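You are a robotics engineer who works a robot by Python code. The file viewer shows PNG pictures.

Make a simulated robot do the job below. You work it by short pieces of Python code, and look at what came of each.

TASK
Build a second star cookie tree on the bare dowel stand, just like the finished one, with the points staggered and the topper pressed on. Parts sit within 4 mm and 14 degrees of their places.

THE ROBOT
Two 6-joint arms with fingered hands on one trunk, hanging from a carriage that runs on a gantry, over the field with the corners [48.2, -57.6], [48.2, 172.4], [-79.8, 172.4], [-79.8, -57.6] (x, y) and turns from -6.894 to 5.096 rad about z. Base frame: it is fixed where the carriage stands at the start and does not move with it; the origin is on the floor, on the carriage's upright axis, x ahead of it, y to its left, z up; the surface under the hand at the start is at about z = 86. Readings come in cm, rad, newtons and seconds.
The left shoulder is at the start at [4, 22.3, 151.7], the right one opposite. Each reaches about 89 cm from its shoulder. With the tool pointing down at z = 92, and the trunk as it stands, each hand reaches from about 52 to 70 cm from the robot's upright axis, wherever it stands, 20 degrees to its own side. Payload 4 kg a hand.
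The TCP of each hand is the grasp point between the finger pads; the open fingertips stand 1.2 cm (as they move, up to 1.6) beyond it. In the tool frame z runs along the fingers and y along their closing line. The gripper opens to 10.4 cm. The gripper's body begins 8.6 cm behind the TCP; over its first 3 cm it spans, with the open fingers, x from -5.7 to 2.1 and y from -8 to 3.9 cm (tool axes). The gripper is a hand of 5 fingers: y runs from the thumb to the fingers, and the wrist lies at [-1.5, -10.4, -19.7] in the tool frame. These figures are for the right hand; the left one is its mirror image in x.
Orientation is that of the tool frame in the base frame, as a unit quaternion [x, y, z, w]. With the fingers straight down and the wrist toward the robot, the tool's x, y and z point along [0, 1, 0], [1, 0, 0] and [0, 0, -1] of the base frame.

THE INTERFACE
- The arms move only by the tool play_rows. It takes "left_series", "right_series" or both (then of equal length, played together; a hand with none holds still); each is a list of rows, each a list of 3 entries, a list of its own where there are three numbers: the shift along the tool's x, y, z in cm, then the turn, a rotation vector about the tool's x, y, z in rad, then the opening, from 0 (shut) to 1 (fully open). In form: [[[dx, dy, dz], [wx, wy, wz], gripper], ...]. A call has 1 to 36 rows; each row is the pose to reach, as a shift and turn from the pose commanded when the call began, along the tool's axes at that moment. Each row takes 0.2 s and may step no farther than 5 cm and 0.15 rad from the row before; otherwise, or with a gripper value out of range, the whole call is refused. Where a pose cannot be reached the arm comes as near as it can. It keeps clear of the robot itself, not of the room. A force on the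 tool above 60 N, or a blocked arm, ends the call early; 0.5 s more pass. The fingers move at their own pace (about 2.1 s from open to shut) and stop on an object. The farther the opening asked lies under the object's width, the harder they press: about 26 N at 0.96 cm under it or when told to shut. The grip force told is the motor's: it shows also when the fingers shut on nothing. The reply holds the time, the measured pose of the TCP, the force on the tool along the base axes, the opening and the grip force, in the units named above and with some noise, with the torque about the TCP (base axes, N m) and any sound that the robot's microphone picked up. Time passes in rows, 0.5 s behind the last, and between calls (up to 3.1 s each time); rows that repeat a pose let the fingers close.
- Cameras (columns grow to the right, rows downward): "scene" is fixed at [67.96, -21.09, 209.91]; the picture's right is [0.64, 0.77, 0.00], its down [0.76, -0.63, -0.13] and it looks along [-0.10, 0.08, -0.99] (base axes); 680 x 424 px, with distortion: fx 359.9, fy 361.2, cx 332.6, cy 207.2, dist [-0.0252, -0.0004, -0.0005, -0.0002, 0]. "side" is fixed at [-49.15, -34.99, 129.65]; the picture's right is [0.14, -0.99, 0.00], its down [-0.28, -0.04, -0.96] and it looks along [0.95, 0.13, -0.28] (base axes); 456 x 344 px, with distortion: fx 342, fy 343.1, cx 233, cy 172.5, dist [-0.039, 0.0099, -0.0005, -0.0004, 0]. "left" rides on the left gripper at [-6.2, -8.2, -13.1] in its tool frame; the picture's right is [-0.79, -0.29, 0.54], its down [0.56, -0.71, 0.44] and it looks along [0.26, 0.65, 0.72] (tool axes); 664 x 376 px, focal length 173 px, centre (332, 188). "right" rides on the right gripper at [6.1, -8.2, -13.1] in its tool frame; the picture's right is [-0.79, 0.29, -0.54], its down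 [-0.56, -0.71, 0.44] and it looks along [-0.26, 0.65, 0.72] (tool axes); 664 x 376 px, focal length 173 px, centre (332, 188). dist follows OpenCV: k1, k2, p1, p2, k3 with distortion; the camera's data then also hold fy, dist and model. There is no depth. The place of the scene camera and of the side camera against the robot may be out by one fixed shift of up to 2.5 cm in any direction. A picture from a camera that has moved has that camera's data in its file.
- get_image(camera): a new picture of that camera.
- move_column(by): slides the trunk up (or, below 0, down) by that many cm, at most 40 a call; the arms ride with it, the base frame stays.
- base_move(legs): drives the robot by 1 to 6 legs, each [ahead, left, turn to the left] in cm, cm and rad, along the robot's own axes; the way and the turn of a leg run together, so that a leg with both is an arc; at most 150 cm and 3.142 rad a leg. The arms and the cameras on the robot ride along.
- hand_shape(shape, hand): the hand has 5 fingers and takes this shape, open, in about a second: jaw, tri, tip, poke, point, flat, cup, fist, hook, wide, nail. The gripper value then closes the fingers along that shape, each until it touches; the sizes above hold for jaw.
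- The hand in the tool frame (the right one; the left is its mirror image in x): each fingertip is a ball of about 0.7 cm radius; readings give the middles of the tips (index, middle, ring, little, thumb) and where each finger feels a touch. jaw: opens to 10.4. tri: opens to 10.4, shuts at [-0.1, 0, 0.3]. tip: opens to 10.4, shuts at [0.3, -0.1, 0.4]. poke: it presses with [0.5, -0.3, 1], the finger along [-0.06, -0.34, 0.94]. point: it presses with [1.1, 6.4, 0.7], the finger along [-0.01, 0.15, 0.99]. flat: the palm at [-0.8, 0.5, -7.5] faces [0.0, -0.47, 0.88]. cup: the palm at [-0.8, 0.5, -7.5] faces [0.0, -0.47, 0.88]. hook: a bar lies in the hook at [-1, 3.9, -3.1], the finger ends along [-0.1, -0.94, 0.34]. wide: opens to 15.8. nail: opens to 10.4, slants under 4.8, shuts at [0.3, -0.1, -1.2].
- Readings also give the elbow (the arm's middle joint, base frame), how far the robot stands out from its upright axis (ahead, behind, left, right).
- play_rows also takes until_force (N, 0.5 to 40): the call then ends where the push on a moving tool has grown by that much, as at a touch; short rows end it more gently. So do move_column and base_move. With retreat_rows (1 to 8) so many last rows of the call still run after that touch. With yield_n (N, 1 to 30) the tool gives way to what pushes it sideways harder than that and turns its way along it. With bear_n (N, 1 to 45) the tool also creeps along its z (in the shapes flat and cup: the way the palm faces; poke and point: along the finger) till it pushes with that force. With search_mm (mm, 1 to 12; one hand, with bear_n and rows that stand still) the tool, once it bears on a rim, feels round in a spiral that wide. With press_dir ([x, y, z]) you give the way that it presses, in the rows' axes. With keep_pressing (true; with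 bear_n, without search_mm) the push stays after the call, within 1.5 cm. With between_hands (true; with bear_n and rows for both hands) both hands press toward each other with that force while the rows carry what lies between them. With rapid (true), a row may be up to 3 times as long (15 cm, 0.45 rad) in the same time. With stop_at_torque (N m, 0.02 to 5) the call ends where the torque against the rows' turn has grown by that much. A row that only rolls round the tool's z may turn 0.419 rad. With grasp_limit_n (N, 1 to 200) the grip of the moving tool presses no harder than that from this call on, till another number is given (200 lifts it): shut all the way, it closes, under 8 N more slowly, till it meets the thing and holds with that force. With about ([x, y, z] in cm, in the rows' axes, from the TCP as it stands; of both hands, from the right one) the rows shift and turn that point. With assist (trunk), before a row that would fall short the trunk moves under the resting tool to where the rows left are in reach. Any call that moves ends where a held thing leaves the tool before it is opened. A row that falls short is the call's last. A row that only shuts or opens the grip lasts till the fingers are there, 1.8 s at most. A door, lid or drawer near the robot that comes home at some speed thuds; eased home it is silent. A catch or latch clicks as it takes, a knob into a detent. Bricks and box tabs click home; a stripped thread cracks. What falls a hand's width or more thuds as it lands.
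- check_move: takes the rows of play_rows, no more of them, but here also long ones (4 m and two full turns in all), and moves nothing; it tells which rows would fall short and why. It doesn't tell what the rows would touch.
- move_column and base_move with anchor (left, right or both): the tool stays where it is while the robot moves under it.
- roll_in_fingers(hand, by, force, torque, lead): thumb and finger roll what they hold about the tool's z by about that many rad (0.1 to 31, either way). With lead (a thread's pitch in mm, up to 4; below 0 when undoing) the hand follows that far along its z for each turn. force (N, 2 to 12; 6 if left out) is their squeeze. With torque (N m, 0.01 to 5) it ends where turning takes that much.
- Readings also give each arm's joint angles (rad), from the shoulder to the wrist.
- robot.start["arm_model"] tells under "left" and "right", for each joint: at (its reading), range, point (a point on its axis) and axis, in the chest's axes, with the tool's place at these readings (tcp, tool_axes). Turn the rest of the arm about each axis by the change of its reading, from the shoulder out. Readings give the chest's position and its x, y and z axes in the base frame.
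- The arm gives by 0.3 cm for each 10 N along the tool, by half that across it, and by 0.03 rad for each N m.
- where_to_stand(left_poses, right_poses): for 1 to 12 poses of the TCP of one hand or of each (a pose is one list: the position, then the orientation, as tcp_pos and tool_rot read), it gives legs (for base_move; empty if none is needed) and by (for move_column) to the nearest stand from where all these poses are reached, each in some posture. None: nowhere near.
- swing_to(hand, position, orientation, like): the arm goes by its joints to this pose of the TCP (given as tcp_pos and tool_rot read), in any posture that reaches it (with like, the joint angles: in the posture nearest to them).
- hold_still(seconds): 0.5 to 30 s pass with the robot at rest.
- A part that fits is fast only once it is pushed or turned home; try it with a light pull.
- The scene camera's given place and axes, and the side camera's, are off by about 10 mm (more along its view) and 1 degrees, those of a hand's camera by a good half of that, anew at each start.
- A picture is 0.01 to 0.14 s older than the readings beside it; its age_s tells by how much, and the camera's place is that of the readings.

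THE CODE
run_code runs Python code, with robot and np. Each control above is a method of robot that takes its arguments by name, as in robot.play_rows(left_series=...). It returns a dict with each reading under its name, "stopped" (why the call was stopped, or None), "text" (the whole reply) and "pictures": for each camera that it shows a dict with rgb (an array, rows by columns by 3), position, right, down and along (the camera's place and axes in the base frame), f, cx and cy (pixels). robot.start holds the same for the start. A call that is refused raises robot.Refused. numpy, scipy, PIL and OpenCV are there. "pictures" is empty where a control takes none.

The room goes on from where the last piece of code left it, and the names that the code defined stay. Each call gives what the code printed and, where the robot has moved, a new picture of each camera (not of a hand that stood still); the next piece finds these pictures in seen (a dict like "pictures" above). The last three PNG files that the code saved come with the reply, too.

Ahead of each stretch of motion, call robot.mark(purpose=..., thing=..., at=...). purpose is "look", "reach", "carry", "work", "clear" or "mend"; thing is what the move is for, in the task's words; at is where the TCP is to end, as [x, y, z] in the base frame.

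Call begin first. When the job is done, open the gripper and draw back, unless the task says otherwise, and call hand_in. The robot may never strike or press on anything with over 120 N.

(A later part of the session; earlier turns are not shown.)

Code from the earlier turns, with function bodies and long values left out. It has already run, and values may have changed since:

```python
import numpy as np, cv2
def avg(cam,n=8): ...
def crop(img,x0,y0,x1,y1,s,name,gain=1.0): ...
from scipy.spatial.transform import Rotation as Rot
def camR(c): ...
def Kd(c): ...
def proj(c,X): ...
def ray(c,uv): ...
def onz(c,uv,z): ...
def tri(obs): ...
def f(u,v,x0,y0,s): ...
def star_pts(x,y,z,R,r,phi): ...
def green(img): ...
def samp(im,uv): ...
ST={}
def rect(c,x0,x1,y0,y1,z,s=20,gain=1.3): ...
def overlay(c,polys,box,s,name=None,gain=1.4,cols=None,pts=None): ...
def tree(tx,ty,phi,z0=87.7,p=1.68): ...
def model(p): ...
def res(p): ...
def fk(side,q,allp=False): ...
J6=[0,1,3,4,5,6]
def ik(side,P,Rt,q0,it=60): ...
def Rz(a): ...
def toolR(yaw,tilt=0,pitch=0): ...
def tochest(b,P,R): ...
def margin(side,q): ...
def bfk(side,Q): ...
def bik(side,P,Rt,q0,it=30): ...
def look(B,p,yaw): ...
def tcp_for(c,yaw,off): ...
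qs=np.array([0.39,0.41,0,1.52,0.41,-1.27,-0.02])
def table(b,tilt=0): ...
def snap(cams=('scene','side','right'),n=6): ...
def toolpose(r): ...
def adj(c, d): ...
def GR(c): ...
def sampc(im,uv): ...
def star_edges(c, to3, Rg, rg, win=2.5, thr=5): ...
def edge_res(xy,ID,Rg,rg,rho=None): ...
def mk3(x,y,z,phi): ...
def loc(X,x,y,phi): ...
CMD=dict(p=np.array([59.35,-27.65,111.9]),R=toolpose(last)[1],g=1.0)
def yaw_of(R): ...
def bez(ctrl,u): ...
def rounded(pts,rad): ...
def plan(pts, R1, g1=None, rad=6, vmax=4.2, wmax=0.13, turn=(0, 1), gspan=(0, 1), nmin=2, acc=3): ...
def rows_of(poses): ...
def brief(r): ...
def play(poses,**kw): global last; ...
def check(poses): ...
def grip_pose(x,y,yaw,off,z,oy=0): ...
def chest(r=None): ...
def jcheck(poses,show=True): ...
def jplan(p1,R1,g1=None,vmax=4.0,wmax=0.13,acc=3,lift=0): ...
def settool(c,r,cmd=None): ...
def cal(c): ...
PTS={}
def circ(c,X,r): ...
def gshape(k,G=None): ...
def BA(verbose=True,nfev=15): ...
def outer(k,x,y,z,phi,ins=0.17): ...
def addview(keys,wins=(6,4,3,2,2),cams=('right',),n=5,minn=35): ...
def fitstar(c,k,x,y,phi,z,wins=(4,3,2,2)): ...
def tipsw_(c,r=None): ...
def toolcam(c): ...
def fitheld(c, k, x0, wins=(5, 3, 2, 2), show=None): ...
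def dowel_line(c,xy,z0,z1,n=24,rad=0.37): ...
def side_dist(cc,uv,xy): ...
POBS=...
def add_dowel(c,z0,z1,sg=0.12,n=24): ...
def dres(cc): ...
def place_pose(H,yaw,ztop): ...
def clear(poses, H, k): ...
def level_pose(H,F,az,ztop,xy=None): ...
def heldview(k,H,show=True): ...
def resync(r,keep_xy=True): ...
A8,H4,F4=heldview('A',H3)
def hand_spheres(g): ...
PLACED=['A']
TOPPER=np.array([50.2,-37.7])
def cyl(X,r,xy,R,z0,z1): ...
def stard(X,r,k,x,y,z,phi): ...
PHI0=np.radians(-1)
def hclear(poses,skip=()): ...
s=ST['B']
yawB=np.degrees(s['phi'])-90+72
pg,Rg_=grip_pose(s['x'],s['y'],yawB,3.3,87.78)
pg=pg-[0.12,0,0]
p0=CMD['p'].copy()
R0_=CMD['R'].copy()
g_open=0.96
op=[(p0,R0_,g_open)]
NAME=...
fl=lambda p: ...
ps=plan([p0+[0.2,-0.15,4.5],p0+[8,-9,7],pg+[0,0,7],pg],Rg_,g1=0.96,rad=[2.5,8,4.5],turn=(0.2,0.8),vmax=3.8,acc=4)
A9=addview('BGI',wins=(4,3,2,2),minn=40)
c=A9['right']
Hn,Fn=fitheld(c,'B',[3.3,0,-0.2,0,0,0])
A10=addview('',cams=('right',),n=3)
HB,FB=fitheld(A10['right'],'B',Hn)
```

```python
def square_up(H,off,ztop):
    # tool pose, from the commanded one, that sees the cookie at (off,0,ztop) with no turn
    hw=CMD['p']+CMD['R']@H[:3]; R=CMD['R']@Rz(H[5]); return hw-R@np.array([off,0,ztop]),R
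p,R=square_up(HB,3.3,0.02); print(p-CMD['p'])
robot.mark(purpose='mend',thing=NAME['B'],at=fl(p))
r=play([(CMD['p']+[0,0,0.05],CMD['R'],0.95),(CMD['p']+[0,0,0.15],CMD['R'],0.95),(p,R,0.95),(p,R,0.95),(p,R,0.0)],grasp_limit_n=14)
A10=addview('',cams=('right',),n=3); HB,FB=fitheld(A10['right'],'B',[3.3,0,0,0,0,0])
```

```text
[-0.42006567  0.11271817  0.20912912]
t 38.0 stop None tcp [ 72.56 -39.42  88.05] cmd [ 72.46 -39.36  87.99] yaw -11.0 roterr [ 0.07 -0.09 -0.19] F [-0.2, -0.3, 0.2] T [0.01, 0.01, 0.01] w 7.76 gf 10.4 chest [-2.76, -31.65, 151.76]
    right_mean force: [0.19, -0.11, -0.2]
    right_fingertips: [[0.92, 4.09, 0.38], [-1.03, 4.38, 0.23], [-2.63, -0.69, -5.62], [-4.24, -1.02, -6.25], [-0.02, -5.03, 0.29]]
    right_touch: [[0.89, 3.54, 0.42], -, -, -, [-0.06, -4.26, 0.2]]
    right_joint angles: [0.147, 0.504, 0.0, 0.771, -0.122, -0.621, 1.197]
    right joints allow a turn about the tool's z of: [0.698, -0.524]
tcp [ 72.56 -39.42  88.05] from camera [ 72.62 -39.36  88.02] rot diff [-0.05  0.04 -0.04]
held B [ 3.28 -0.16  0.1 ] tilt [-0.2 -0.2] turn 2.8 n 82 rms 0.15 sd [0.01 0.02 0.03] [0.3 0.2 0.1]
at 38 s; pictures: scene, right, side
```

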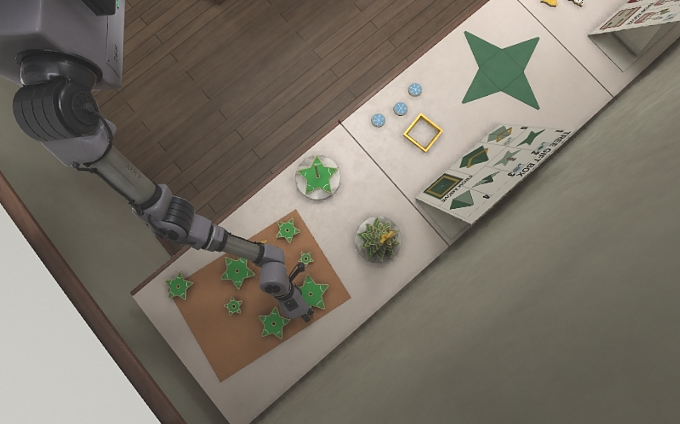

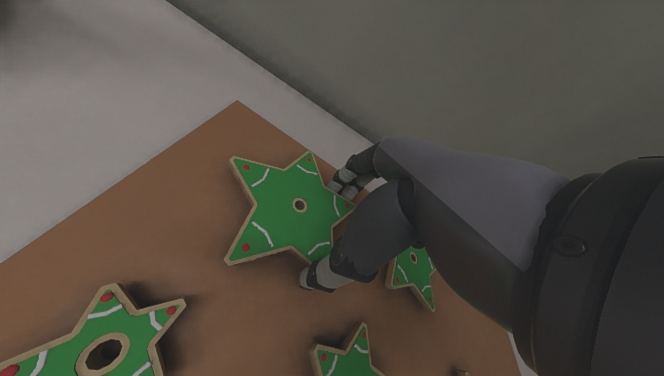

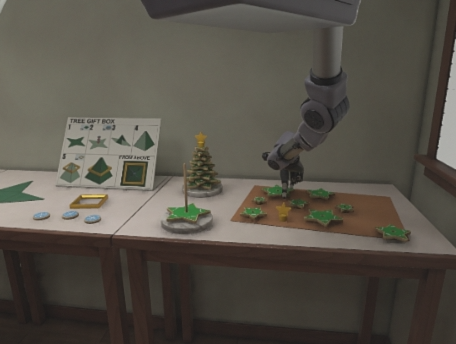

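```python
robot.mark(purpose='carry',thing=NAME['B'],at=[45.3,-11.5,91.5])
p=CMD['p'].copy(); R=CMD['R']
r=play([(p,R,0),(p+[0,0,0.2],R,0),(p+[0,0,0.8],R,0),(p+[0,0,1.6],R,0),(p+[0,0,2.2],R,0)],grasp_limit_n=18)
A10=addview('',cams=('right',),n=3); HB,FB=fitheld(A10['right'],'B',HB,show='a.png')
```

```text
t 39.4 stop None tcp [ 72.61 -39.4   90.16] cmd [ 72.46 -39.36  90.19] yaw -11.0 roterr [ 0.07 -0.09 -0.19] F [-0.2, 0.7, -1.1] T [0.01, 0.01, -0.01] w 7.58 gf 17.6 chest [-2.76, -31.65, 151.76]
    right_fingertips: [[0.92, 4.09, 0.38], [-0.95, 4.29, 0.45], [-2.66, -0.52, -6.66], [-4.25, -0.84, -7.04], [-0.09, -4.63, 0.31]]
    right_touch: [[0.97, 3.65, 0.38], [-0.98, 3.84, 0.38], -, -, [-0.06, -4.18, 0.19]]
    right_joint angles: [0.082, 0.536, 0.0, 0.925, -0.072, -0.719, 1.187]
    right joints allow a turn about the tool's z of: [0.873, -0.698]
tcp [ 72.61 -39.4   90.16] from camera [ 72.54 -39.3   90.1 ] rot diff [-0.09  0.09  0.08]
held B [ 3.2  -0.08  0.24] tilt [-0.2 -2.2] turn 2.0 n 82 rms 0.18 sd [0.01 0.02 0.03] [0.4 0.3 0.1]
at 39 s; pictures: scene, right, side, a.png
```

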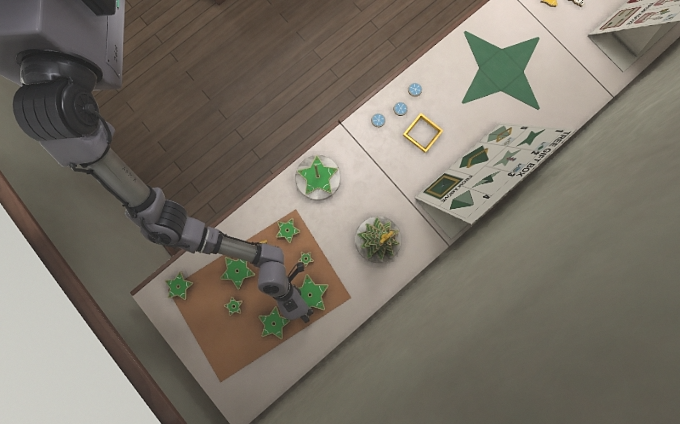

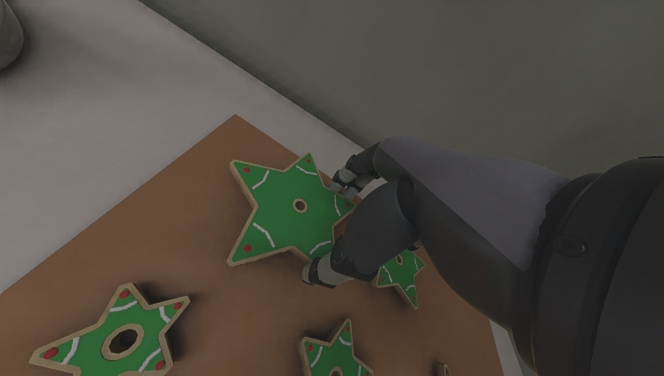

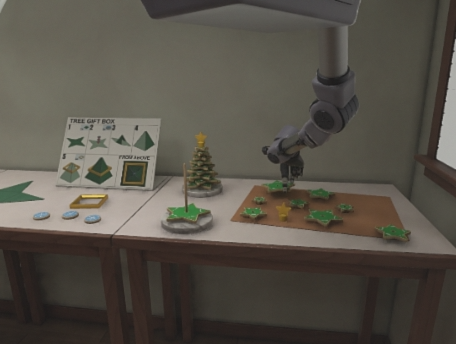

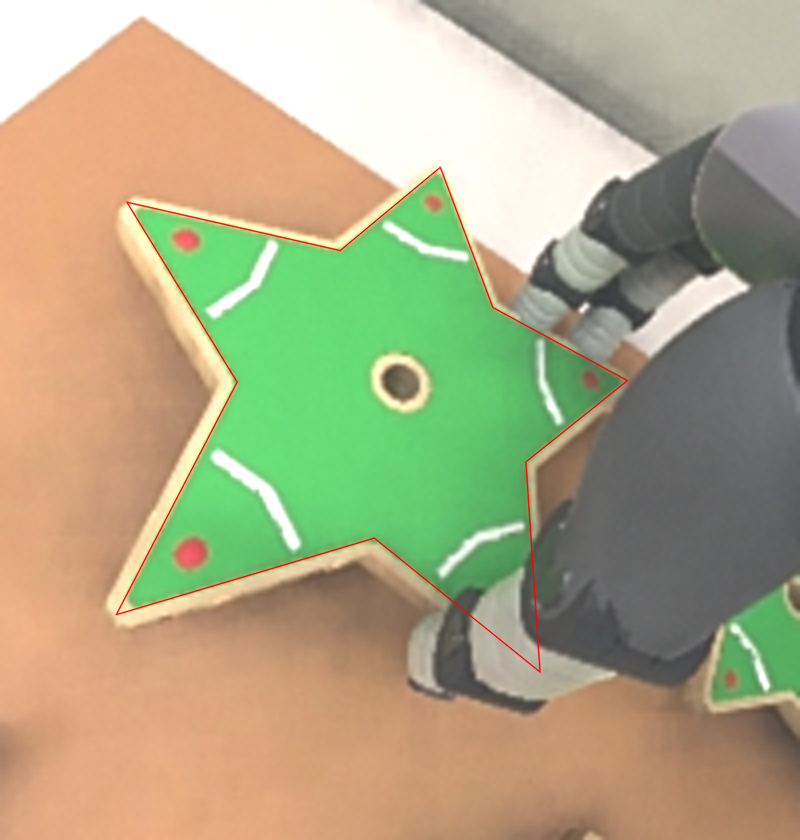

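```python
def frame(H): return Rot.from_rotvec([H[3],H[4],0]).as_matrix()@Rz(H[5])@np.diag([1,-1,-1.])
def droop(H,deg):
    H=H.copy(); H[4]-=np.radians(deg); H[2]+=H[0]*np.radians(deg); return H
Hd=droop(HB,1.2)
pD,RD=level_pose(Hd,frame(Hd),107,PTS['dow'][2]+2.6); p0=CMD['p'].copy(); print(pD)
ps=plan([p0+[-1,1,5],pD+[9,-9,1.6],pD+[0,0,1.2],pD],RD,rad=[4,12,1.1],turn=(0.05,0.85),vmax=3.8,acc=4); jcheck(ps); clear(ps,HB,'B'); hclear(ps,skip='B'); c=check(ps)
if 'fall short' not in c['text']:
    r=play(ps); A11,HB,FB=heldview('B',Hd)
```

```text
[ 45.35908826 -11.36817013 107.70295401]
ik err 0.0 max dq 0.16 q1 range -0.23 0.6 elbow min 0.96 wrist -1.42 -0.74
dowel 1.0 tree 7.4 topper 7.6
gaps {'dowel': (2.3, 16)}
17 right hand would fall short: row 16, 17 (row 16: the arm would meet the robot's body; short by 1.2 cm and 0.0 rad; no clear posture reaches the last pose from here; it does with the tool turned by [-0.087, 0.244, 0.017] rad about the base axes; with assist the robot looks for a place from which the rows are in reach)
right fingertips at the last pose, as now bent (base frame): [[49.0, -9.2, 107.3], [49.8, -10.9, 107.2], [46.0, -14.4, 114.1], [46.2, -16.1, 114.4], [41.1, -13.0, 107.4]]
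at 39 s; pictures: scene, side
```

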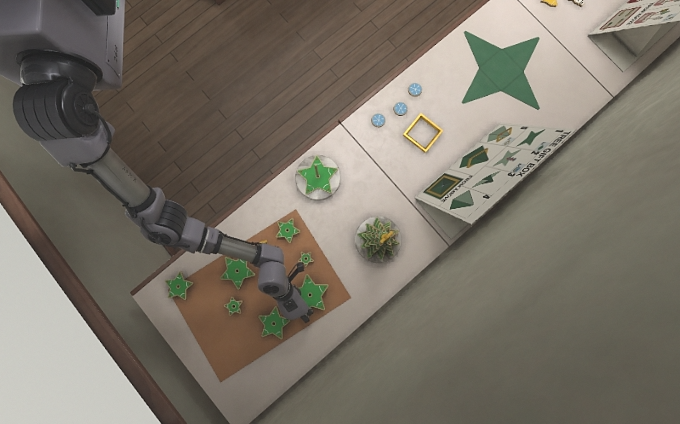

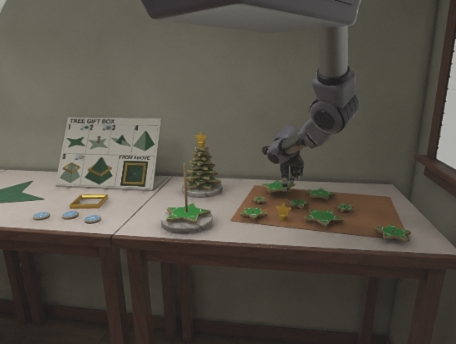

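```python
pD,RD=level_pose(Hd,frame(Hd),179,PTS['dow'][2]+2.6); print(pD)
ps=plan([p0+[-1,1,5],pD+[8,-11,1.6],pD+[0,0,1.2],pD],RD,rad=[4,12,1.1],turn=(0.03,0.9),vmax=3.8,wmax=0.14,acc=4); jcheck(ps); clear(ps,HB,'B'); hclear(ps,skip='B'); c=check(ps)
if 'fall short' not in c['text']:
    robot.mark(purpose='carry',thing=NAME['B'],at=fl([pD[0],pD[1],91.5]))
    r=play(ps); A11,HB,FB=heldview('B',Hd)
```

```text
[ 47.43940183  -8.21622756 107.70295401]
ik err 0.0 max dq 0.15 q1 range 0.22 0.72 elbow min 0.96 wrist -1.51 -0.74
dowel 1.0 tree 8.4 topper 7.2
gaps {'dowel': (2.3, 18)}
19 every row is in reach
right fingertips at the last pose, as now bent (base frame): [[46.5, -4.1, 107.3], [48.4, -3.9, 107.2], [50.6, -8.6, 114.1], [52.2, -8.9, 114.4], [47.7, -12.8, 107.4]]
t 43.7 stop None tcp [ 47.51  -8.3  107.47] cmd [ 47.44  -8.22 107.7 ] yaw 91.0 roterr [-0.08 -0.12 -0.01] F [0.9, 0.3, 0.2] T [0.02, -0.03, -0.01] w 7.51 gf 17.9 chest [-2.76, -31.65, 151.76]
    right_fingertips: [[0.92, 4.09, 0.38], [-0.95, 4.29, 0.45], [-2.69, -0.4, -6.6], [-4.34, -0.73, -6.99], [-0.01, -4.59, 0.27]]
    right_touch: [[0.91, 3.57, 0.39], [-1.0, 3.79, 0.38], -, -, [-0.02, -4.04, 0.29]]
    right_joint angles: [0.152, 0.22, 0.0, 1.862, 0.63, -1.487, -0.513]
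    right joints allow a turn about the tool's z of: [1.222, -1.047]
tcp [ 47.51  -8.3  107.47] from camera [ 47.52  -8.28 107.52] rot diff [-0.03 -0.12  0.03]
held B [ 3.18 -0.06  0.34] tilt [ 0.1 -3.3] turn 2.5 n 74 rms 0.13 sd [0.01 0.02 0.03] [0.4 0.3 0.1]
hole top - dowel [ 0.09 -0.05  2.35] hub bottom - dowel [ 0.09 -0.06  0.65] lean [0.1 0.4] point az 178.6
at 44 s; pictures: scene, right, side, b.png
```

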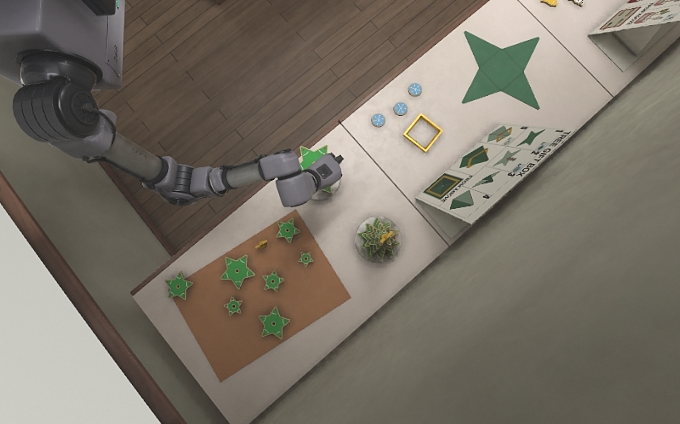

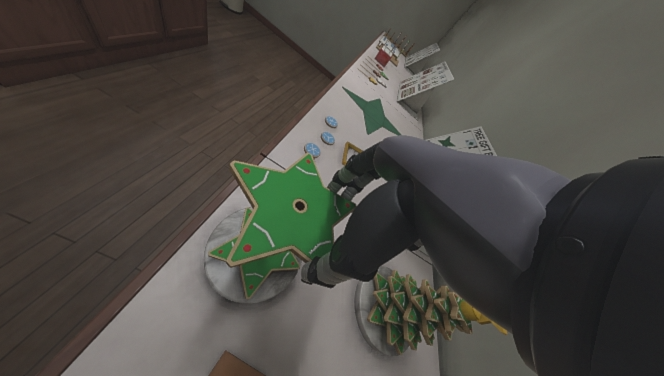

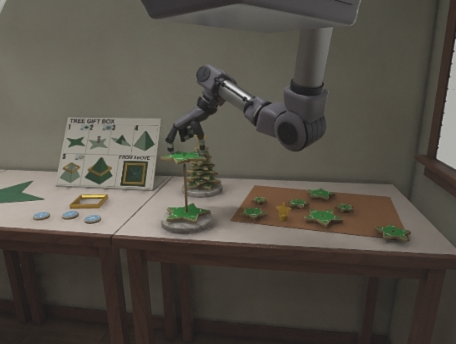

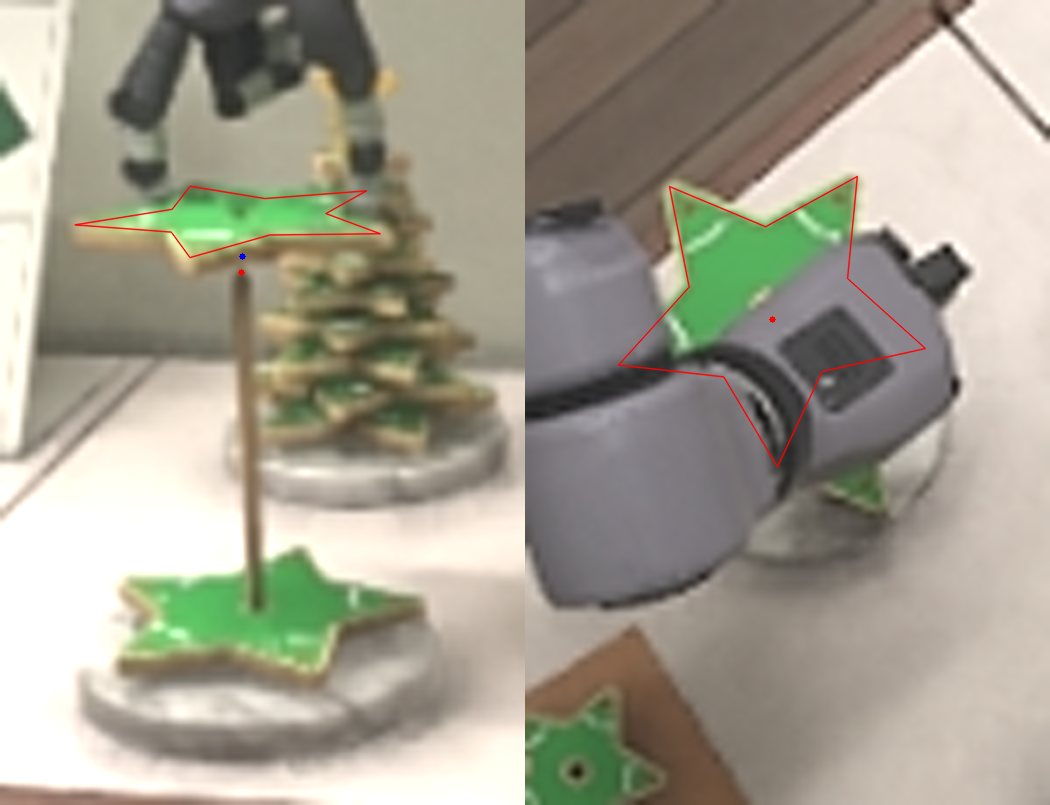

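```python
def thread(k,A,H,guard=3.5,over=0.3,dxy=(0.03,0)):
    i='ABCDEFGHI'.index(k); c=A['right']; hw=c['tp']+c['tR']@H[:3]; hb=hw-1.7*(c['tR']@frame(H))[:,2]
    p=CMD['p'].copy(); p[:2]+=PTS['dow'][:2]+dxy-hb[:2]; D=hw[2]-(89.85+1.7*i)+over
    ds=[0.3,0.6,0.9,1.3]; n=max(1,int(np.ceil((D-0.9-1.3)/0.5))); n=min(n,26)
    ds+=list(np.linspace(1.3,D-0.9,n+1)[1:])+list(np.linspace(D-0.9,D,5)[1:])
    ps=[(p-[0,0,d],CMD['R'],0.0) for d in ds]; hclear(ps,skip=k)
    r=play(ps,until_force=guard)
    if r['stopped']: resync(r)
    return heldview(k,H)
A12,HB,FB=thread('B',A11,HB)
```

```text
gaps {'dowel': (1.1, 5), 'A*': (0.5, 33)}
t 45.4 stop stopped in row 6 (right hand): the force on the tool changed by as much as was asked; the commanded pose now lies on the row's line, as far along as the tool got tcp [ 47.34  -8.09 106.16] cmd [47.38 -8.15 91.61] yaw 91.0 roterr [-0.08 -0.12 -0.01] F [0.8, 0.3, -0.3] T [-0.02, -0.07, 0.02] w 7.54 gf 18.0 chest [-2.76, -31.65, 151.76]
    right_fingertips: [[0.92, 4.09, 0.38], [-0.95, 4.29, 0.45], [-2.69, -0.4, -6.6], [-4.34, -0.73, -6.99], [-0.1, -4.57, 0.28]]
    right_touch: [[0.87, 3.55, 0.4], [-1.11, 3.8, 0.43], -, -, [-0.18, -4.08, 0.29]]
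    right_joint angles: [0.145, 0.204, 0.0, 1.829, 0.618, -1.456, -0.539]
    right joints allow a turn about the tool's z of: [1.222, -1.047]
    stopped in row 6 (right hand): the force on the tool changed by as much as was asked; the commanded pose now lies on the row's line, as far along as the tool got
tcp [ 47.34  -8.09 106.16] from camera [ 47.38  -8.07 106.08] rot diff [-0.11 -0.15  0.04]
held B [ 3.1  -0.12  0.39] tilt [ 0.3 -4.3] turn 1.5 n 76 rms 0.14 sd [0.01 0.02 0.03] [0.4 0.3 0.1]
hole top - dowel [0.01 0.11 0.92] hub bottom - dowel [ 0.04  0.09 -0.78] lean [-0.9  0.5] point az 179.6
at 45 s; pictures: scene, right, side, b.png
```

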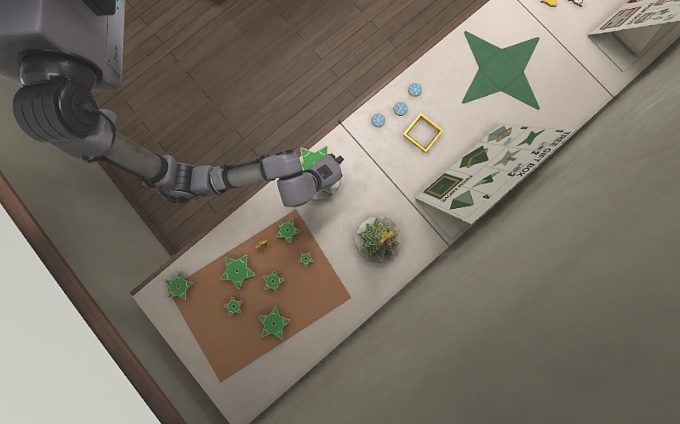

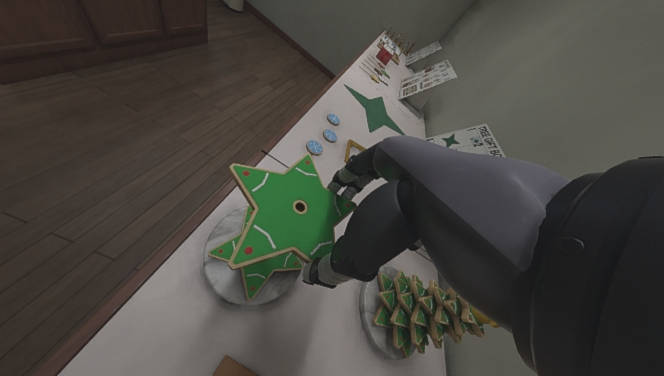

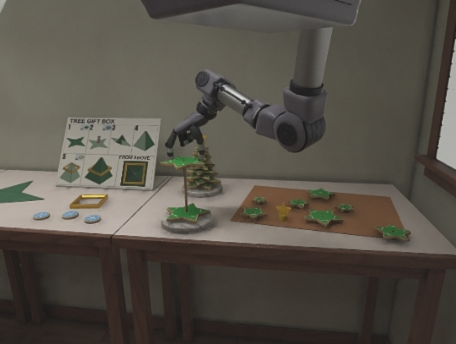

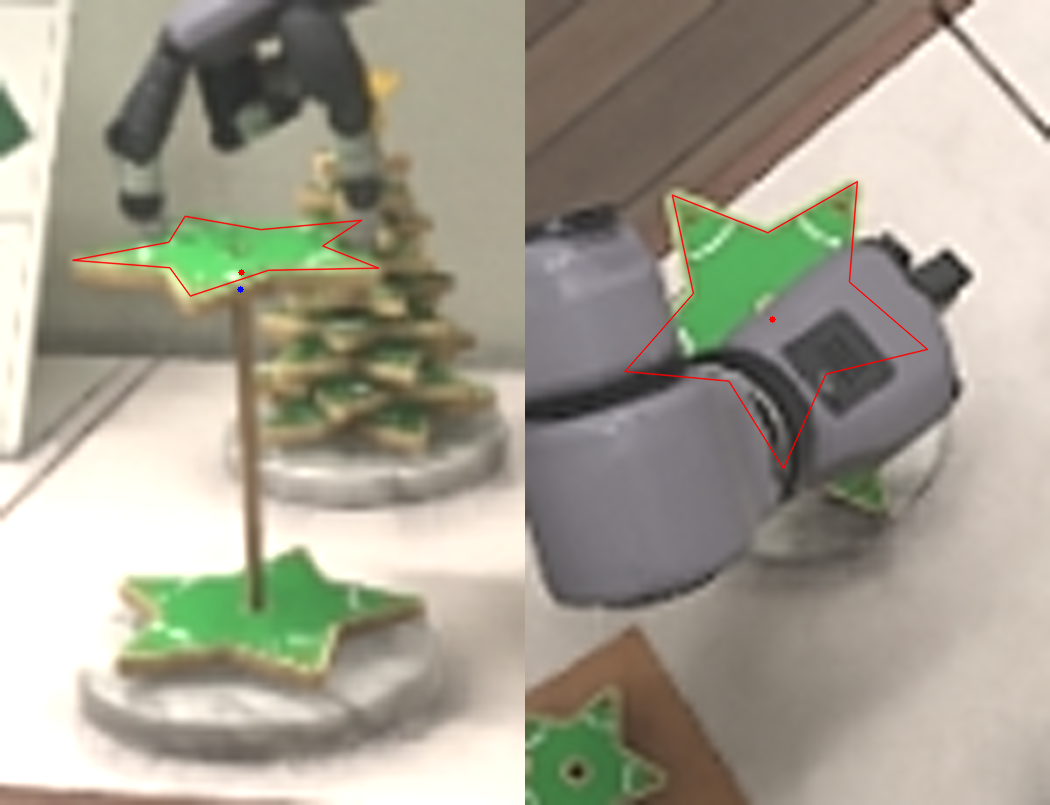

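```python
print(CMD['p'])
A12,HB,FB=thread('B',A12,HB,guard=4.5,dxy=(0.11,0.02))
```

```text
[ 47.38188252  -8.15471496 106.16      ]
gaps {'dowel': (1.2, 32), 'A*': (0.4, 32)}
t 52.4 stop None tcp [47.5  -8.29 91.58] cmd [47.45 -8.23 91.5 ] yaw 91.0 roterr [ 0.04 -0.12 -0.01] F [-1.1, -0.2, 2.3] T [0.02, -0.01, -0.01] w 7.54 gf 17.8 chest [-2.76, -31.65, 151.77]
    right_fingertips: [[0.92, 4.09, 0.38], [-0.95, 4.29, 0.45], [-2.69, -0.4, -6.6], [-4.34, -0.73, -6.99], [-0.1, -4.57, 0.28]]
    right_touch: [[0.99, 3.55, 0.38], [-1.1, 3.78, 0.41], -, -, [-0.23, -4.15, 0.3]]
    right_joint angles: [0.159, 0.147, 0.0, 1.365, 0.642, -1.091, -0.819]
    right joints allow a turn about the tool's z of: [1.745, -1.047]
tcp [47.5  -8.29 91.58] from camera [47.45 -8.15 91.54] rot diff [-0.02 -0.1   0.  ]
held B [ 3.09 -0.12  0.28] tilt [ 0.4 -2.2] turn 1.5 n 74 rms 0.15 sd [0.01 0.02 0.03] [0.4 0.3 0.1]
hole top - dowel [  0.14  -0.04 -13.53] hub bottom - dowel [  0.11  -0.05 -15.23] lean [1.2 0.6] point az 179.6
at 52 s; pictures: scene, right, side, b.png
```

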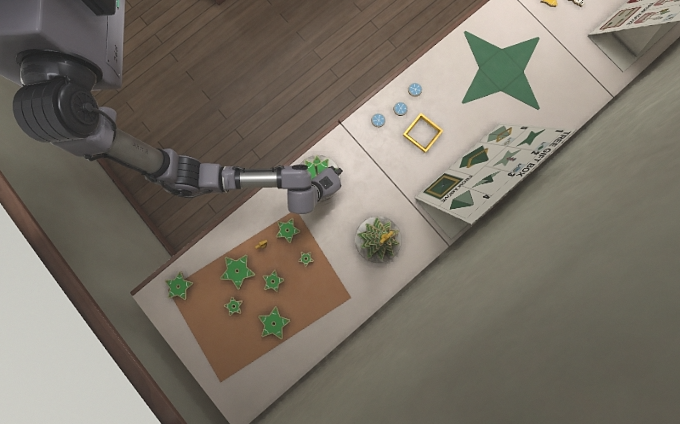

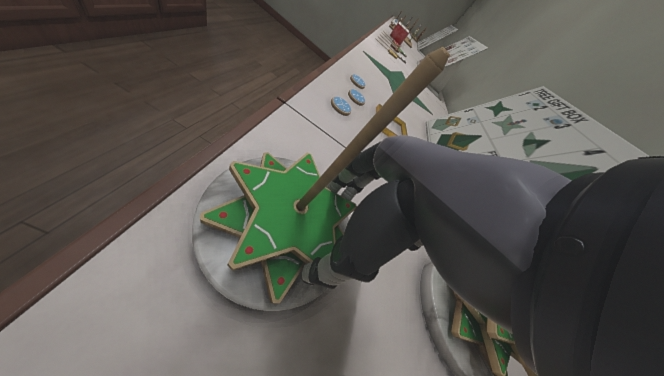

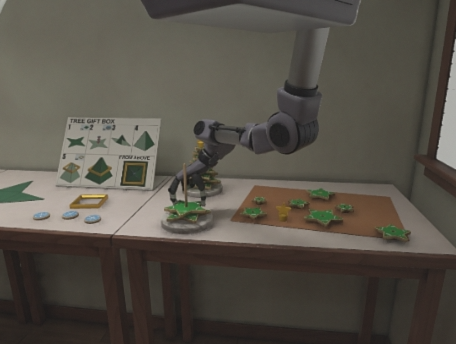

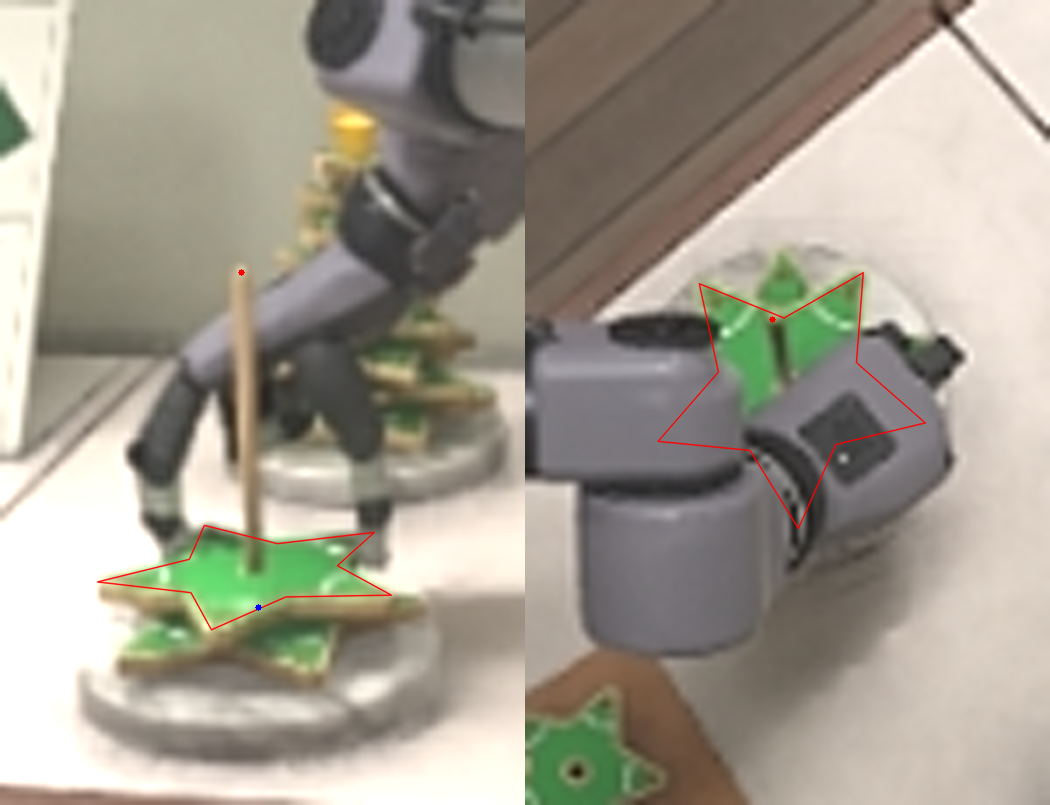

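```python
for A_,z0,z1 in ((A8,91,102),(A12,92.5,103.5)):
    c=A_['right']; POBS.append((c,'dow',proj(cal(c),PTS['dow'])[0],1e3)); add_dowel(c,z0,z1,sg=0.1,n=16)
o=BA()
OFF=dict(C=3.1,D=2.9,E=2.6,F=2.25,G=1.9,H=1.0,I=0.8)
def cond(q):
    p,R,pts,axs=fk('right',q,True); J=np.array([np.r_[np.cross(axs[i],p-pts[i]),30*axs[i]] for i in J6]).T
    return np.linalg.svd(J)[1][-1]
for k in 'CDEFGHI':
    s=ST[k]
    for y in [np.degrees(s['phi'])-90+72*j for j in range(0,4)]:
        if y<-70 or y>130: continue
        t=f'{k} yaw {y:.0f}'
        for z in (87.95,94):
            q,e=ik('right',*tochest(chest(),*grip_pose(s['x'],s['y'],y,OFF[k],z)),qs); t+=f' | {q[J6].round(2)} e{e:.1f} s{cond(q):.1f}'
        print(t)
crop(A12['right']['f32'],380,30,470,110,10,'a.png',2)
```

```text
right dowel az 44.0 mid [0.05 0.05 0.06 0.06 0.06 0.06 0.05 0.06] z [91.  99.8]
right dowel az 78.0 mid [0.07 0.08 0.08 0.08 0.08 0.04 0.07 0.08 0.08 0.07 0.07 0.09] z [ 92.5 103.5]
scene [ 0.36  0.01 -1.92] [-0.1   0.25 -1.  ] +- [0.49 0.68 0.35]
side [ 0.39 -0.58 -1.7 ] [ 0.14 -0.17 -0.14] +- [0.36 0.2  0.23]
right [ 0.27  0.02 -0.26] [ 0.44 -0.24  0.01] +- [0.1  0.09 0.08]
mount shift in tool axes [-0.16 -0.1  -0.33]
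 view [-0.02 -0.04  0.01] [-0.01 -0.01  0.05]
 view [-0.01  0.03  0.  ] [0.01 0.01 0.01]
 view [-0.02 -0.06 -0.03] [ 0.04  0.01 -0.01]
 view [0.02 0.03 0.07] [ 0.01 -0.02 -0.03]
 view [-0.01  0.01 -0.  ] [-0.  0.  0.]
 view [-0.02  0.   -0.  ] [-0.  0.  0.]
{'z': 87.989, 'Rg': 7.432, 'dRg': 0.596, 'rg': 3.873, 'drg': 0.326, 'rho': 0.714} sd z 0.08 bias [-0.08 -0.1   0.03] rms 0.24 cost 94.0
A 67.8 -66.76 -8.2 [0.1  0.11] ; B 73.22 -36.17 14.8 [0.09 0.12] ; C 50.95 -50.18 -34.1 [0.06 0.08] ; D 72.5 -51.76 -11.2 [0.09 0.12] ; E 41.97 -68.84 -9.2 [0.08 0.09] ; F 51.5 -28.3 -27.7 [0.07 0.09] ; G 61.59 -43.11 -14.0 [0.07 0.1 ] ; H 59.37 -58.46 8.7 [0.07 0.1 ] ; I 63.02 -29.66 31.8 [0.08 0.11] ; 
dow [ 44.27  -8.35 104.99] [0.11 0.1  0.13]
dbase [44.27 -8.35 88.25] [0.11 0.1  0.19]
C yaw -52 | [-0.56  0.42  1.56 -0.24 -1.26  2.12] e0.0 s13.1 | [-0.68  0.54  1.81 -0.13 -1.41  2.16] e0.0 s10.7
C yaw 20 | [-0.79  0.71  1.27 -0.98 -0.13  2.15] e0.0 s0.7 | [-1.02  0.92  1.53 -0.8  -0.3   2.2 ] e0.0 s2.4
C yaw 92 | [-0.47  0.92  1.16  2.03 -0.78 -1.72] e0.0 s6.6 | [-0.74  1.18  1.4   2.34 -0.6  -1.72] e0.0 s5.4
D yaw -29 | [-0.07  0.65  0.81  0.   -0.66  1.5 ] e0.0 s7.1 | [-0.28  0.79  1.17  0.14 -0.86  1.57] e0.0 s9.2
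D yaw 43 | [ 0.34  0.83  0.17  1.85 -0.77 -1.48] e5.5 s2.0 | [ 0.04  0.96  0.62  1.79 -0.68 -1.09] e0.0 s2.2
D yaw 115 | [ 0.18  0.85  0.67  1.59 -1.39 -2.02] e14.4 s2.7 | [ 0.6   0.83  0.19  1.3  -1.7  -2.26] e16.9 s1.7
E yaw -27 | [-1.08  0.59  1.33 -0.76 -0.52  2.62] e0.0 s5.5 | [-1.15  1.42  2.06 -0.61 -1.41  3.  ] e47.1 s1.1
E yaw 45 | [-0.98  0.67  1.01  0.18  0.56  0.63] e0.0 s4.5 | [-1.15  1.72  2.1   1.66  1.83 -0.41] e71.4 s1.3
E yaw 117 | [-0.61  0.93  0.8   2.23 -1.17 -2.5 ] e0.0 s4.3 | [-0.98  1.15  1.1   2.61 -1.   -2.53] e0.0 s5.8
F yaw -46 | [-0.08  0.06  1.31 -0.59 -1.37  1.88] e0.0 s13.0 | [-0.12  0.07  1.55 -0.56 -1.54  1.77] e0.0 s14.2
F yaw 26 | [-0.32  0.3   1.5  -0.14 -0.63  0.72] e0.0 s9.4 | [-0.4   0.38  1.75 -0.07 -0.8   0.74] e0.0 s11.9
F yaw 98 | [-0.09  0.56  1.33  1.22 -0.96 -1.22] e0.0 s8.7 | [-0.19  0.68  1.58  1.23 -0.97 -1.01] e0.0 s9.7
G yaw -32 | [-0.26  0.47  1.28 -0.23 -1.03  1.72] e0.0 s12.0 | [-0.36  0.58  1.55 -0.11 -1.21  1.73] e0.0 s12.2
G yaw 40 | [-0.37  0.72  1.27  0.87 -0.34 -0.05] e0.0 s4.3 | [-0.57  0.88  1.49  0.65 -0.32  0.38] e0.0 s4.6
G yaw 112 | [ 0.53  0.72  0.14  1.38 -1.32 -2.24] e2.6 s2.4 | [ 0.06  0.87  0.9   1.63 -1.29 -1.8 ] e0.0 s4.7
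H yaw -9 | [-0.66  0.71  1.2  -0.26 -0.41  1.8 ] e0.0 s5.5 | [-0.92  0.93  1.46 -0.22 -0.52  2.05] e0.0 s6.0
H yaw 63 | [-0.38  0.94  0.76  2.33 -0.73 -1.71] e0.0 s4.2 | [-0.69  0.94  0.87 -0.42  0.69  1.13] e0.0 s4.9
I yaw -58 | [ 0.29  0.22  0.81 -0.42 -1.32  2.  ] e0.0 s7.9 | [ 0.21  0.26  1.13 -0.36 -1.54  1.9 ] e0.0 s11.0
I yaw 14 | [-0.06  0.39  1.19 -0.1  -0.65  0.86] e0.0 s9.4 | [-0.15  0.47  1.46 -0.01 -0.84  0.87] e0.0 s12.0
I yaw 86 | [ 0.19  0.61  0.88  1.32 -0.93 -1.32] e0.0 s5.2 | [ 0.03  0.72  1.24  1.31 -0.95 -1.05] e0.0 s7.7
at 52 s; pictures: a.png
```

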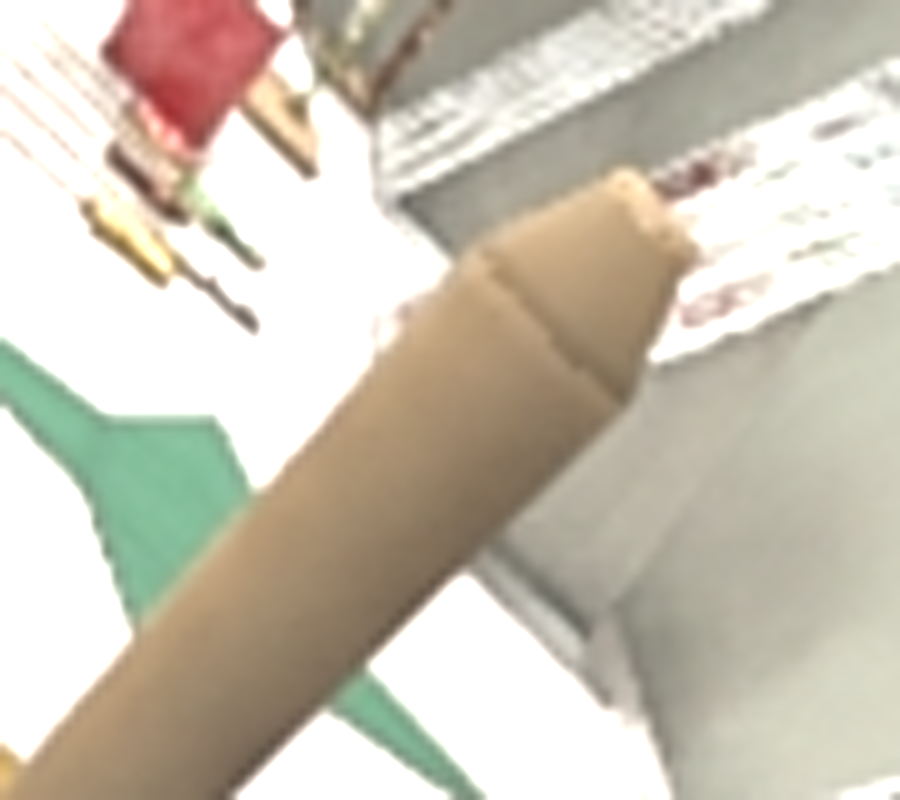

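```python
DXY=(0.06,-0.01); ZG=87.92
def pickpose(k,j,off=None):
    s=ST[k]; y=np.degrees(s['phi'])-90+72*j; p,R=grip_pose(s['x'],s['y'],y,off or OFF[k],ZG); return p-[0.04,0,0],R
PLACED.append('B')
pg,Rg_=pickpose('C',3); p0=CMD['p'].copy(); R0_=CMD['R'].copy(); print(pg,yaw_of(Rg_))
op=[(p0,R0_,0.92)]; CMD['g']=0.92
ps=plan([p0+[0.2,0,4.2],np.array([57,-24,97.5]),np.array([58,-42,95.5]),pg+[0,0,5],pg],Rg_,g1=0.9,rad=[2.5,8,6,3],turn=(0.2,0.8),vmax=3.6,acc=4)
o=jcheck(ps); hclear(op+ps); c=check(op+ps); print(o.round(2))
```

```text
[ 54.01257171 -50.07859373  87.92      ] 91.85846242493588
ik err 0.01 max dq 0.17 q1 range 0.15 1.12 elbow min 1.16 wrist -1.19 -0.62
gaps {'dowel': (1.3, 0), 'topper': (2.4, 15), 'A*': (0.5, 0), 'B*': (0.6, 1), 'C': (0.9, 18), 'G': (2.2, 19), 'H': (1.7, 19)}
20 every row is in reach
right fingertips at the last pose, as now bent (base frame): [[53.1, -46.0, 87.6], [55.0, -45.7, 87.6], [56.8, -50.4, 94.6], [58.4, -50.6, 95.0], [54.4, -54.7, 87.7]]
[[ 0.16  0.15  1.38  0.64 -1.1  -0.81  0.    0.01]
 [ 0.15  0.15  1.43  0.63 -1.13 -0.78  0.    0.05]
 [ 0.13  0.18  1.51  0.64 -1.18 -0.74  0.    0.08]
 [ 0.1   0.26  1.55  0.72 -1.19 -0.73  0.    0.08]
 [ 0.06  0.35  1.57  0.82 -1.17 -0.73  0.    0.1 ]
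 [ 0.02  0.45  1.58  0.91 -1.14 -0.75  0.    0.1 ]
 [-0.02  0.55  1.59  1.02 -1.1  -0.77  0.    0.1 ]
 [-0.08  0.65  1.59  1.12 -1.04 -0.8   0.    0.11]
 [-0.15  0.74  1.58  1.24 -0.97 -0.85  0.    0.11]
 [-0.23  0.83  1.58  1.36 -0.9  -0.91  0.    0.12]
 [-0.32  0.91  1.56  1.49 -0.82 -0.99  0.    0.13]
 [-0.4   0.99  1.53  1.64 -0.75 -1.1   0.01  0.15]
 [-0.49  1.05  1.49  1.81 -0.69 -1.25  0.01  0.17]
 [-0.57  1.1   1.45  1.99 -0.64 -1.41  0.    0.17]
 [-0.64  1.12  1.41  2.14 -0.62 -1.57  0.01  0.16]
 [-0.63  1.07  1.34  2.17 -0.66 -1.66  0.    0.1 ]
 [-0.55  0.98  1.25  2.09 -0.73 -1.69  0.01  0.09]
 [-0.49  0.94  1.19  2.04 -0.76 -1.71  0.    0.06]
 [-0.47  0.92  1.16  2.03 -0.78 -1.72  0.    0.02]]
at 52 s; pictures: scene, side
```

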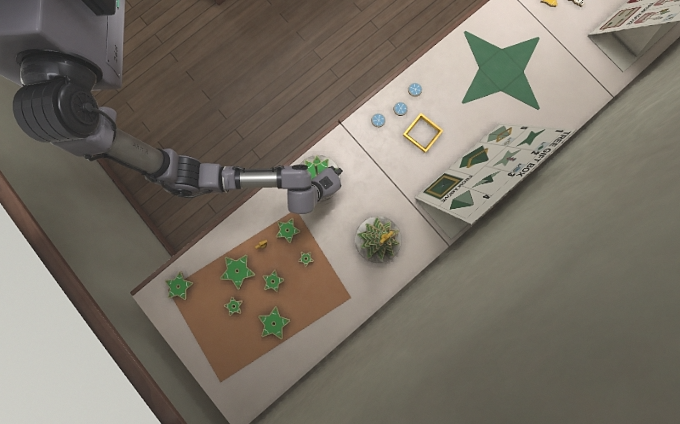

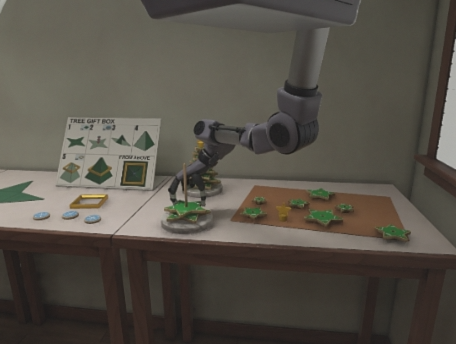

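```python
def go_next(kprev,k,op,ps,others=''):
    g=CMD['g']; robot.mark(purpose='clear',thing=NAME[kprev],at=fl(op[0][0])); play(op)
    robot.mark(purpose='reach',thing=NAME[k],at=fl(ps[-1][0])); play(ps)
    A=addview(k+others,wins=(4,3,2,2),minn=40,n=3); return fitheld(A['right'],k,[OFF[k],0,-0.07,0,0,0])[0]
H=go_next('B','C',op,ps)
```

```text
t 54.0 stop None tcp [47.49 -8.3  91.53] cmd [47.45 -8.23 91.5 ] yaw 91.0 roterr [ 0.04 -0.12 -0.01] F [-0.1, 0.2, 0.9] T [0.04, -0.01, 0.0] w 9.71 gf 0.0 chest [-2.76, -31.65, 151.76]
    right_mean force: [-0.15, 0.14, 0.55]
    right_fingertips: [[1.08, 5.39, 0.48], [-1.08, 5.54, 0.4], [-2.64, -0.72, -5.6], [-4.17, -0.95, -6.24], [0.09, -5.47, 0.29]]
    right_joint angles: [0.159, 0.147, 0.0, 1.363, 0.642, -1.091, -0.819]
    right joints allow a turn about the tool's z of: [1.745, -1.047]
t 58.3 stop None tcp [ 54.12 -49.95  87.98] cmd [ 54.01 -50.08  87.92] yaw 91.6 roterr [-0.11 -0.   -0.25] F [0.2, 0.8, 0.3] T [0.0, -0.03, 0.01] w 9.35 gf 0.1 chest [-2.76, -31.65, 151.77]
    right_fingertips: [[1.0, 5.45, 0.47], [-0.94, 5.51, 0.43], [-2.64, -0.72, -5.6], [-4.23, -0.97, -6.18], [-0.04, -5.46, 0.26]]
    right_joint angles: [-0.476, 0.923, 0.0, 1.171, 2.03, -0.77, -1.709]
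    right joints allow a turn about the tool's z of: [0.524, -1.745]
tcp [ 54.12 -49.95  87.98] from camera [ 54.02 -50.04  87.81] rot diff [-0.19 -0.1   0.04]
C [ 51.11 -50.22] -34.2 -0.03 83 0.12
held C [ 2.93 -0.07  0.05] tilt [-0.3  0.2] turn -0.3 n 83 rms 0.13 sd [0.01 0.02 0.03] [0.3 0.2 0.1]
at 58 s; pictures: scene, right, side
```

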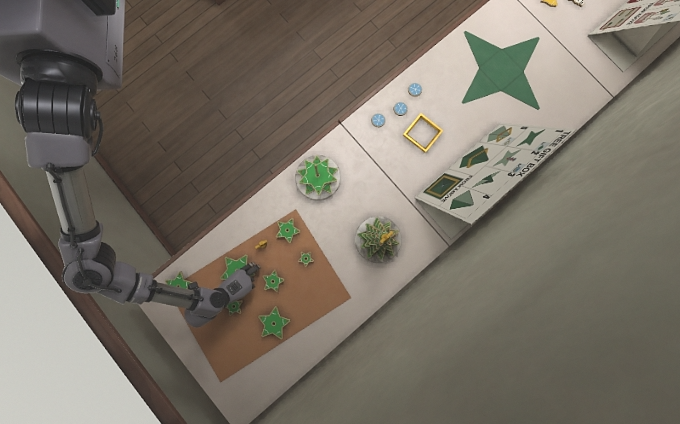

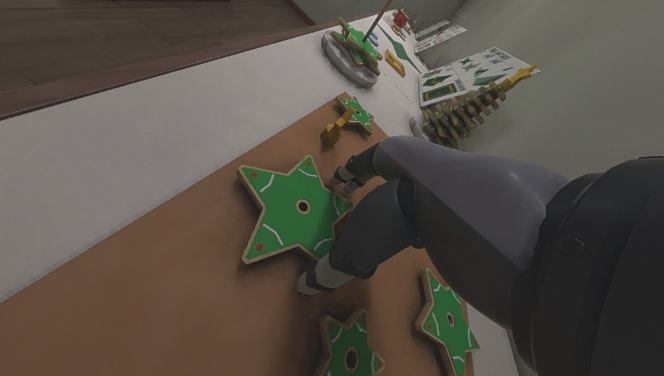

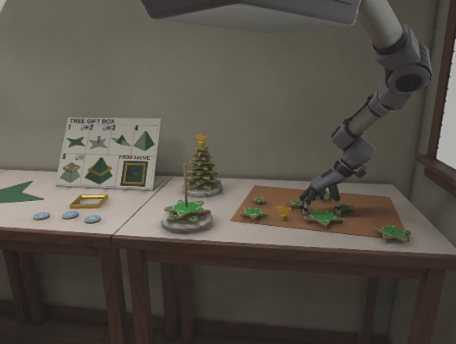

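```python
def grip(k,H,lim=18):
    p=CMD['p']+CMD['R'][:,1]*H[1]*0
    r=play([(p,CMD['R'],0.0)],grasp_limit_n=lim)
    A=addview('',cams=('right',),n=3); return fitheld(A['right'],k,H)[0]
H=grip('C',H)
Hd=droop(H,2.6)
pD,RD=level_pose(Hd,frame(Hd),143,PTS['dow'][2]+2.7,PTS['dow'][:2]+DXY); p0=CMD['p'].copy(); print(pD)
ps=plan([p0+[0,0,4.5],np.array([57,-40,99.5]),pD+[4,-11,1.6],pD+[0,0,1.2],pD],RD,rad=[2.5,8,8,1.1],turn=(0.1,0.85),vmax=3.8,wmax=0.14,acc=4); o=jcheck(ps); clear(ps,H,'C'); hclear(ps,skip='C'); c=check(ps); print(o.round(2))
```

```text
t 59.8 stop None tcp [ 54.11 -49.99  87.95] cmd [ 54.01 -50.08  87.92] yaw 92.1 roterr [ 0.  -0.   0.2] F [-1.0, -0.4, -0.1] T [0.01, 0.01, 0.01] w 7.06 gf 17.1 chest [-2.76, -31.65, 151.76]
    right_mean force: [0.3, 0.1, -0.16]
    right_fingertips: [[0.84, 4.15, 0.41], [-1.02, 4.36, 0.38], [-2.64, -0.72, -5.6], [-4.23, -0.97, -6.18], [0.04, -4.31, 0.31]]
    right_touch: [[0.81, 3.51, 0.42], [-1.11, 3.75, 0.32], -, -, [-0.06, -3.55, 0.33]]
    right_joint angles: [-0.475, 0.923, 0.0, 1.169, 2.028, -0.775, -1.714]
    right joints allow a turn about the tool's z of: [0.524, -1.745]
tcp [ 54.11 -49.99  87.95] from camera [ 54.14 -50.02  87.9 ] rot diff [ 0.02 -0.11  0.18]
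held C [ 2.87 -0.07  0.03] tilt [-0.7 -0. ] turn -0.2 n 77 rms 0.14 sd [0.01 0.02 0.04] [0.4 0.3 0.1]
[ 46.66590918 -10.04771363 107.72145415]
ik err 0.01 max dq 0.52 q1 range -0.0 1.29 elbow min 1.19 wrist -1.41 -0.25
dowel 1.1 tree 14.7 topper 1.3
gaps {'dowel': (2.1, 17)}
18 every row is in reach
right fingertips at the last pose, as now bent (base frame): [[48.5, -6.2, 107.4], [50.1, -7.1, 107.3], [48.6, -12.3, 113.1], [49.7, -13.5, 113.8], [44.1, -13.5, 107.5]]
[[-0.49  0.94  1.19  2.04 -0.76 -1.71  0.    0.02]
 [-0.55  0.99  1.25  2.09 -0.72 -1.69  0.    0.06]
 [-0.64  1.07  1.35  2.17 -0.66 -1.66  0.01  0.09]
 [-0.7   1.16  1.46  2.2  -0.55 -1.55  0.    0.11]
 [-0.73  1.22  1.57  2.13 -0.44 -1.34  0.    0.21]
 [-0.76  1.28  1.69  1.95 -0.33 -1.04  0.    0.31]
 [-0.79  1.29  1.81  1.5  -0.25 -0.52  0.01  0.52]
 [-0.77  1.23  1.89  1.07 -0.31 -0.08  0.01  0.44]
 [-0.69  1.14  1.97  0.84 -0.44  0.15  0.    0.23]
 [-0.59  1.03  2.04  0.72 -0.63  0.24  0.    0.19]
 [-0.47  0.88  2.1   0.63 -0.84  0.27  0.    0.21]
 [-0.33  0.69  2.14  0.53 -1.06  0.26  0.01  0.22]
 [-0.21  0.47  2.15  0.4  -1.25  0.21  0.    0.21]
 [-0.1   0.26  2.12  0.24 -1.37  0.15  0.    0.21]
 [-0.03  0.12  2.07  0.14 -1.4   0.08  0.    0.14]
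 [ 0.01  0.03  2.03  0.07 -1.41  0.03  0.    0.09]
 [ 0.02 -0.    2.    0.04 -1.39  0.01  0.    0.04]
 [ 0.02 -0.    1.99  0.04 -1.37  0.01  0.    0.01]]
at 60 s; pictures: scene, right, side
```

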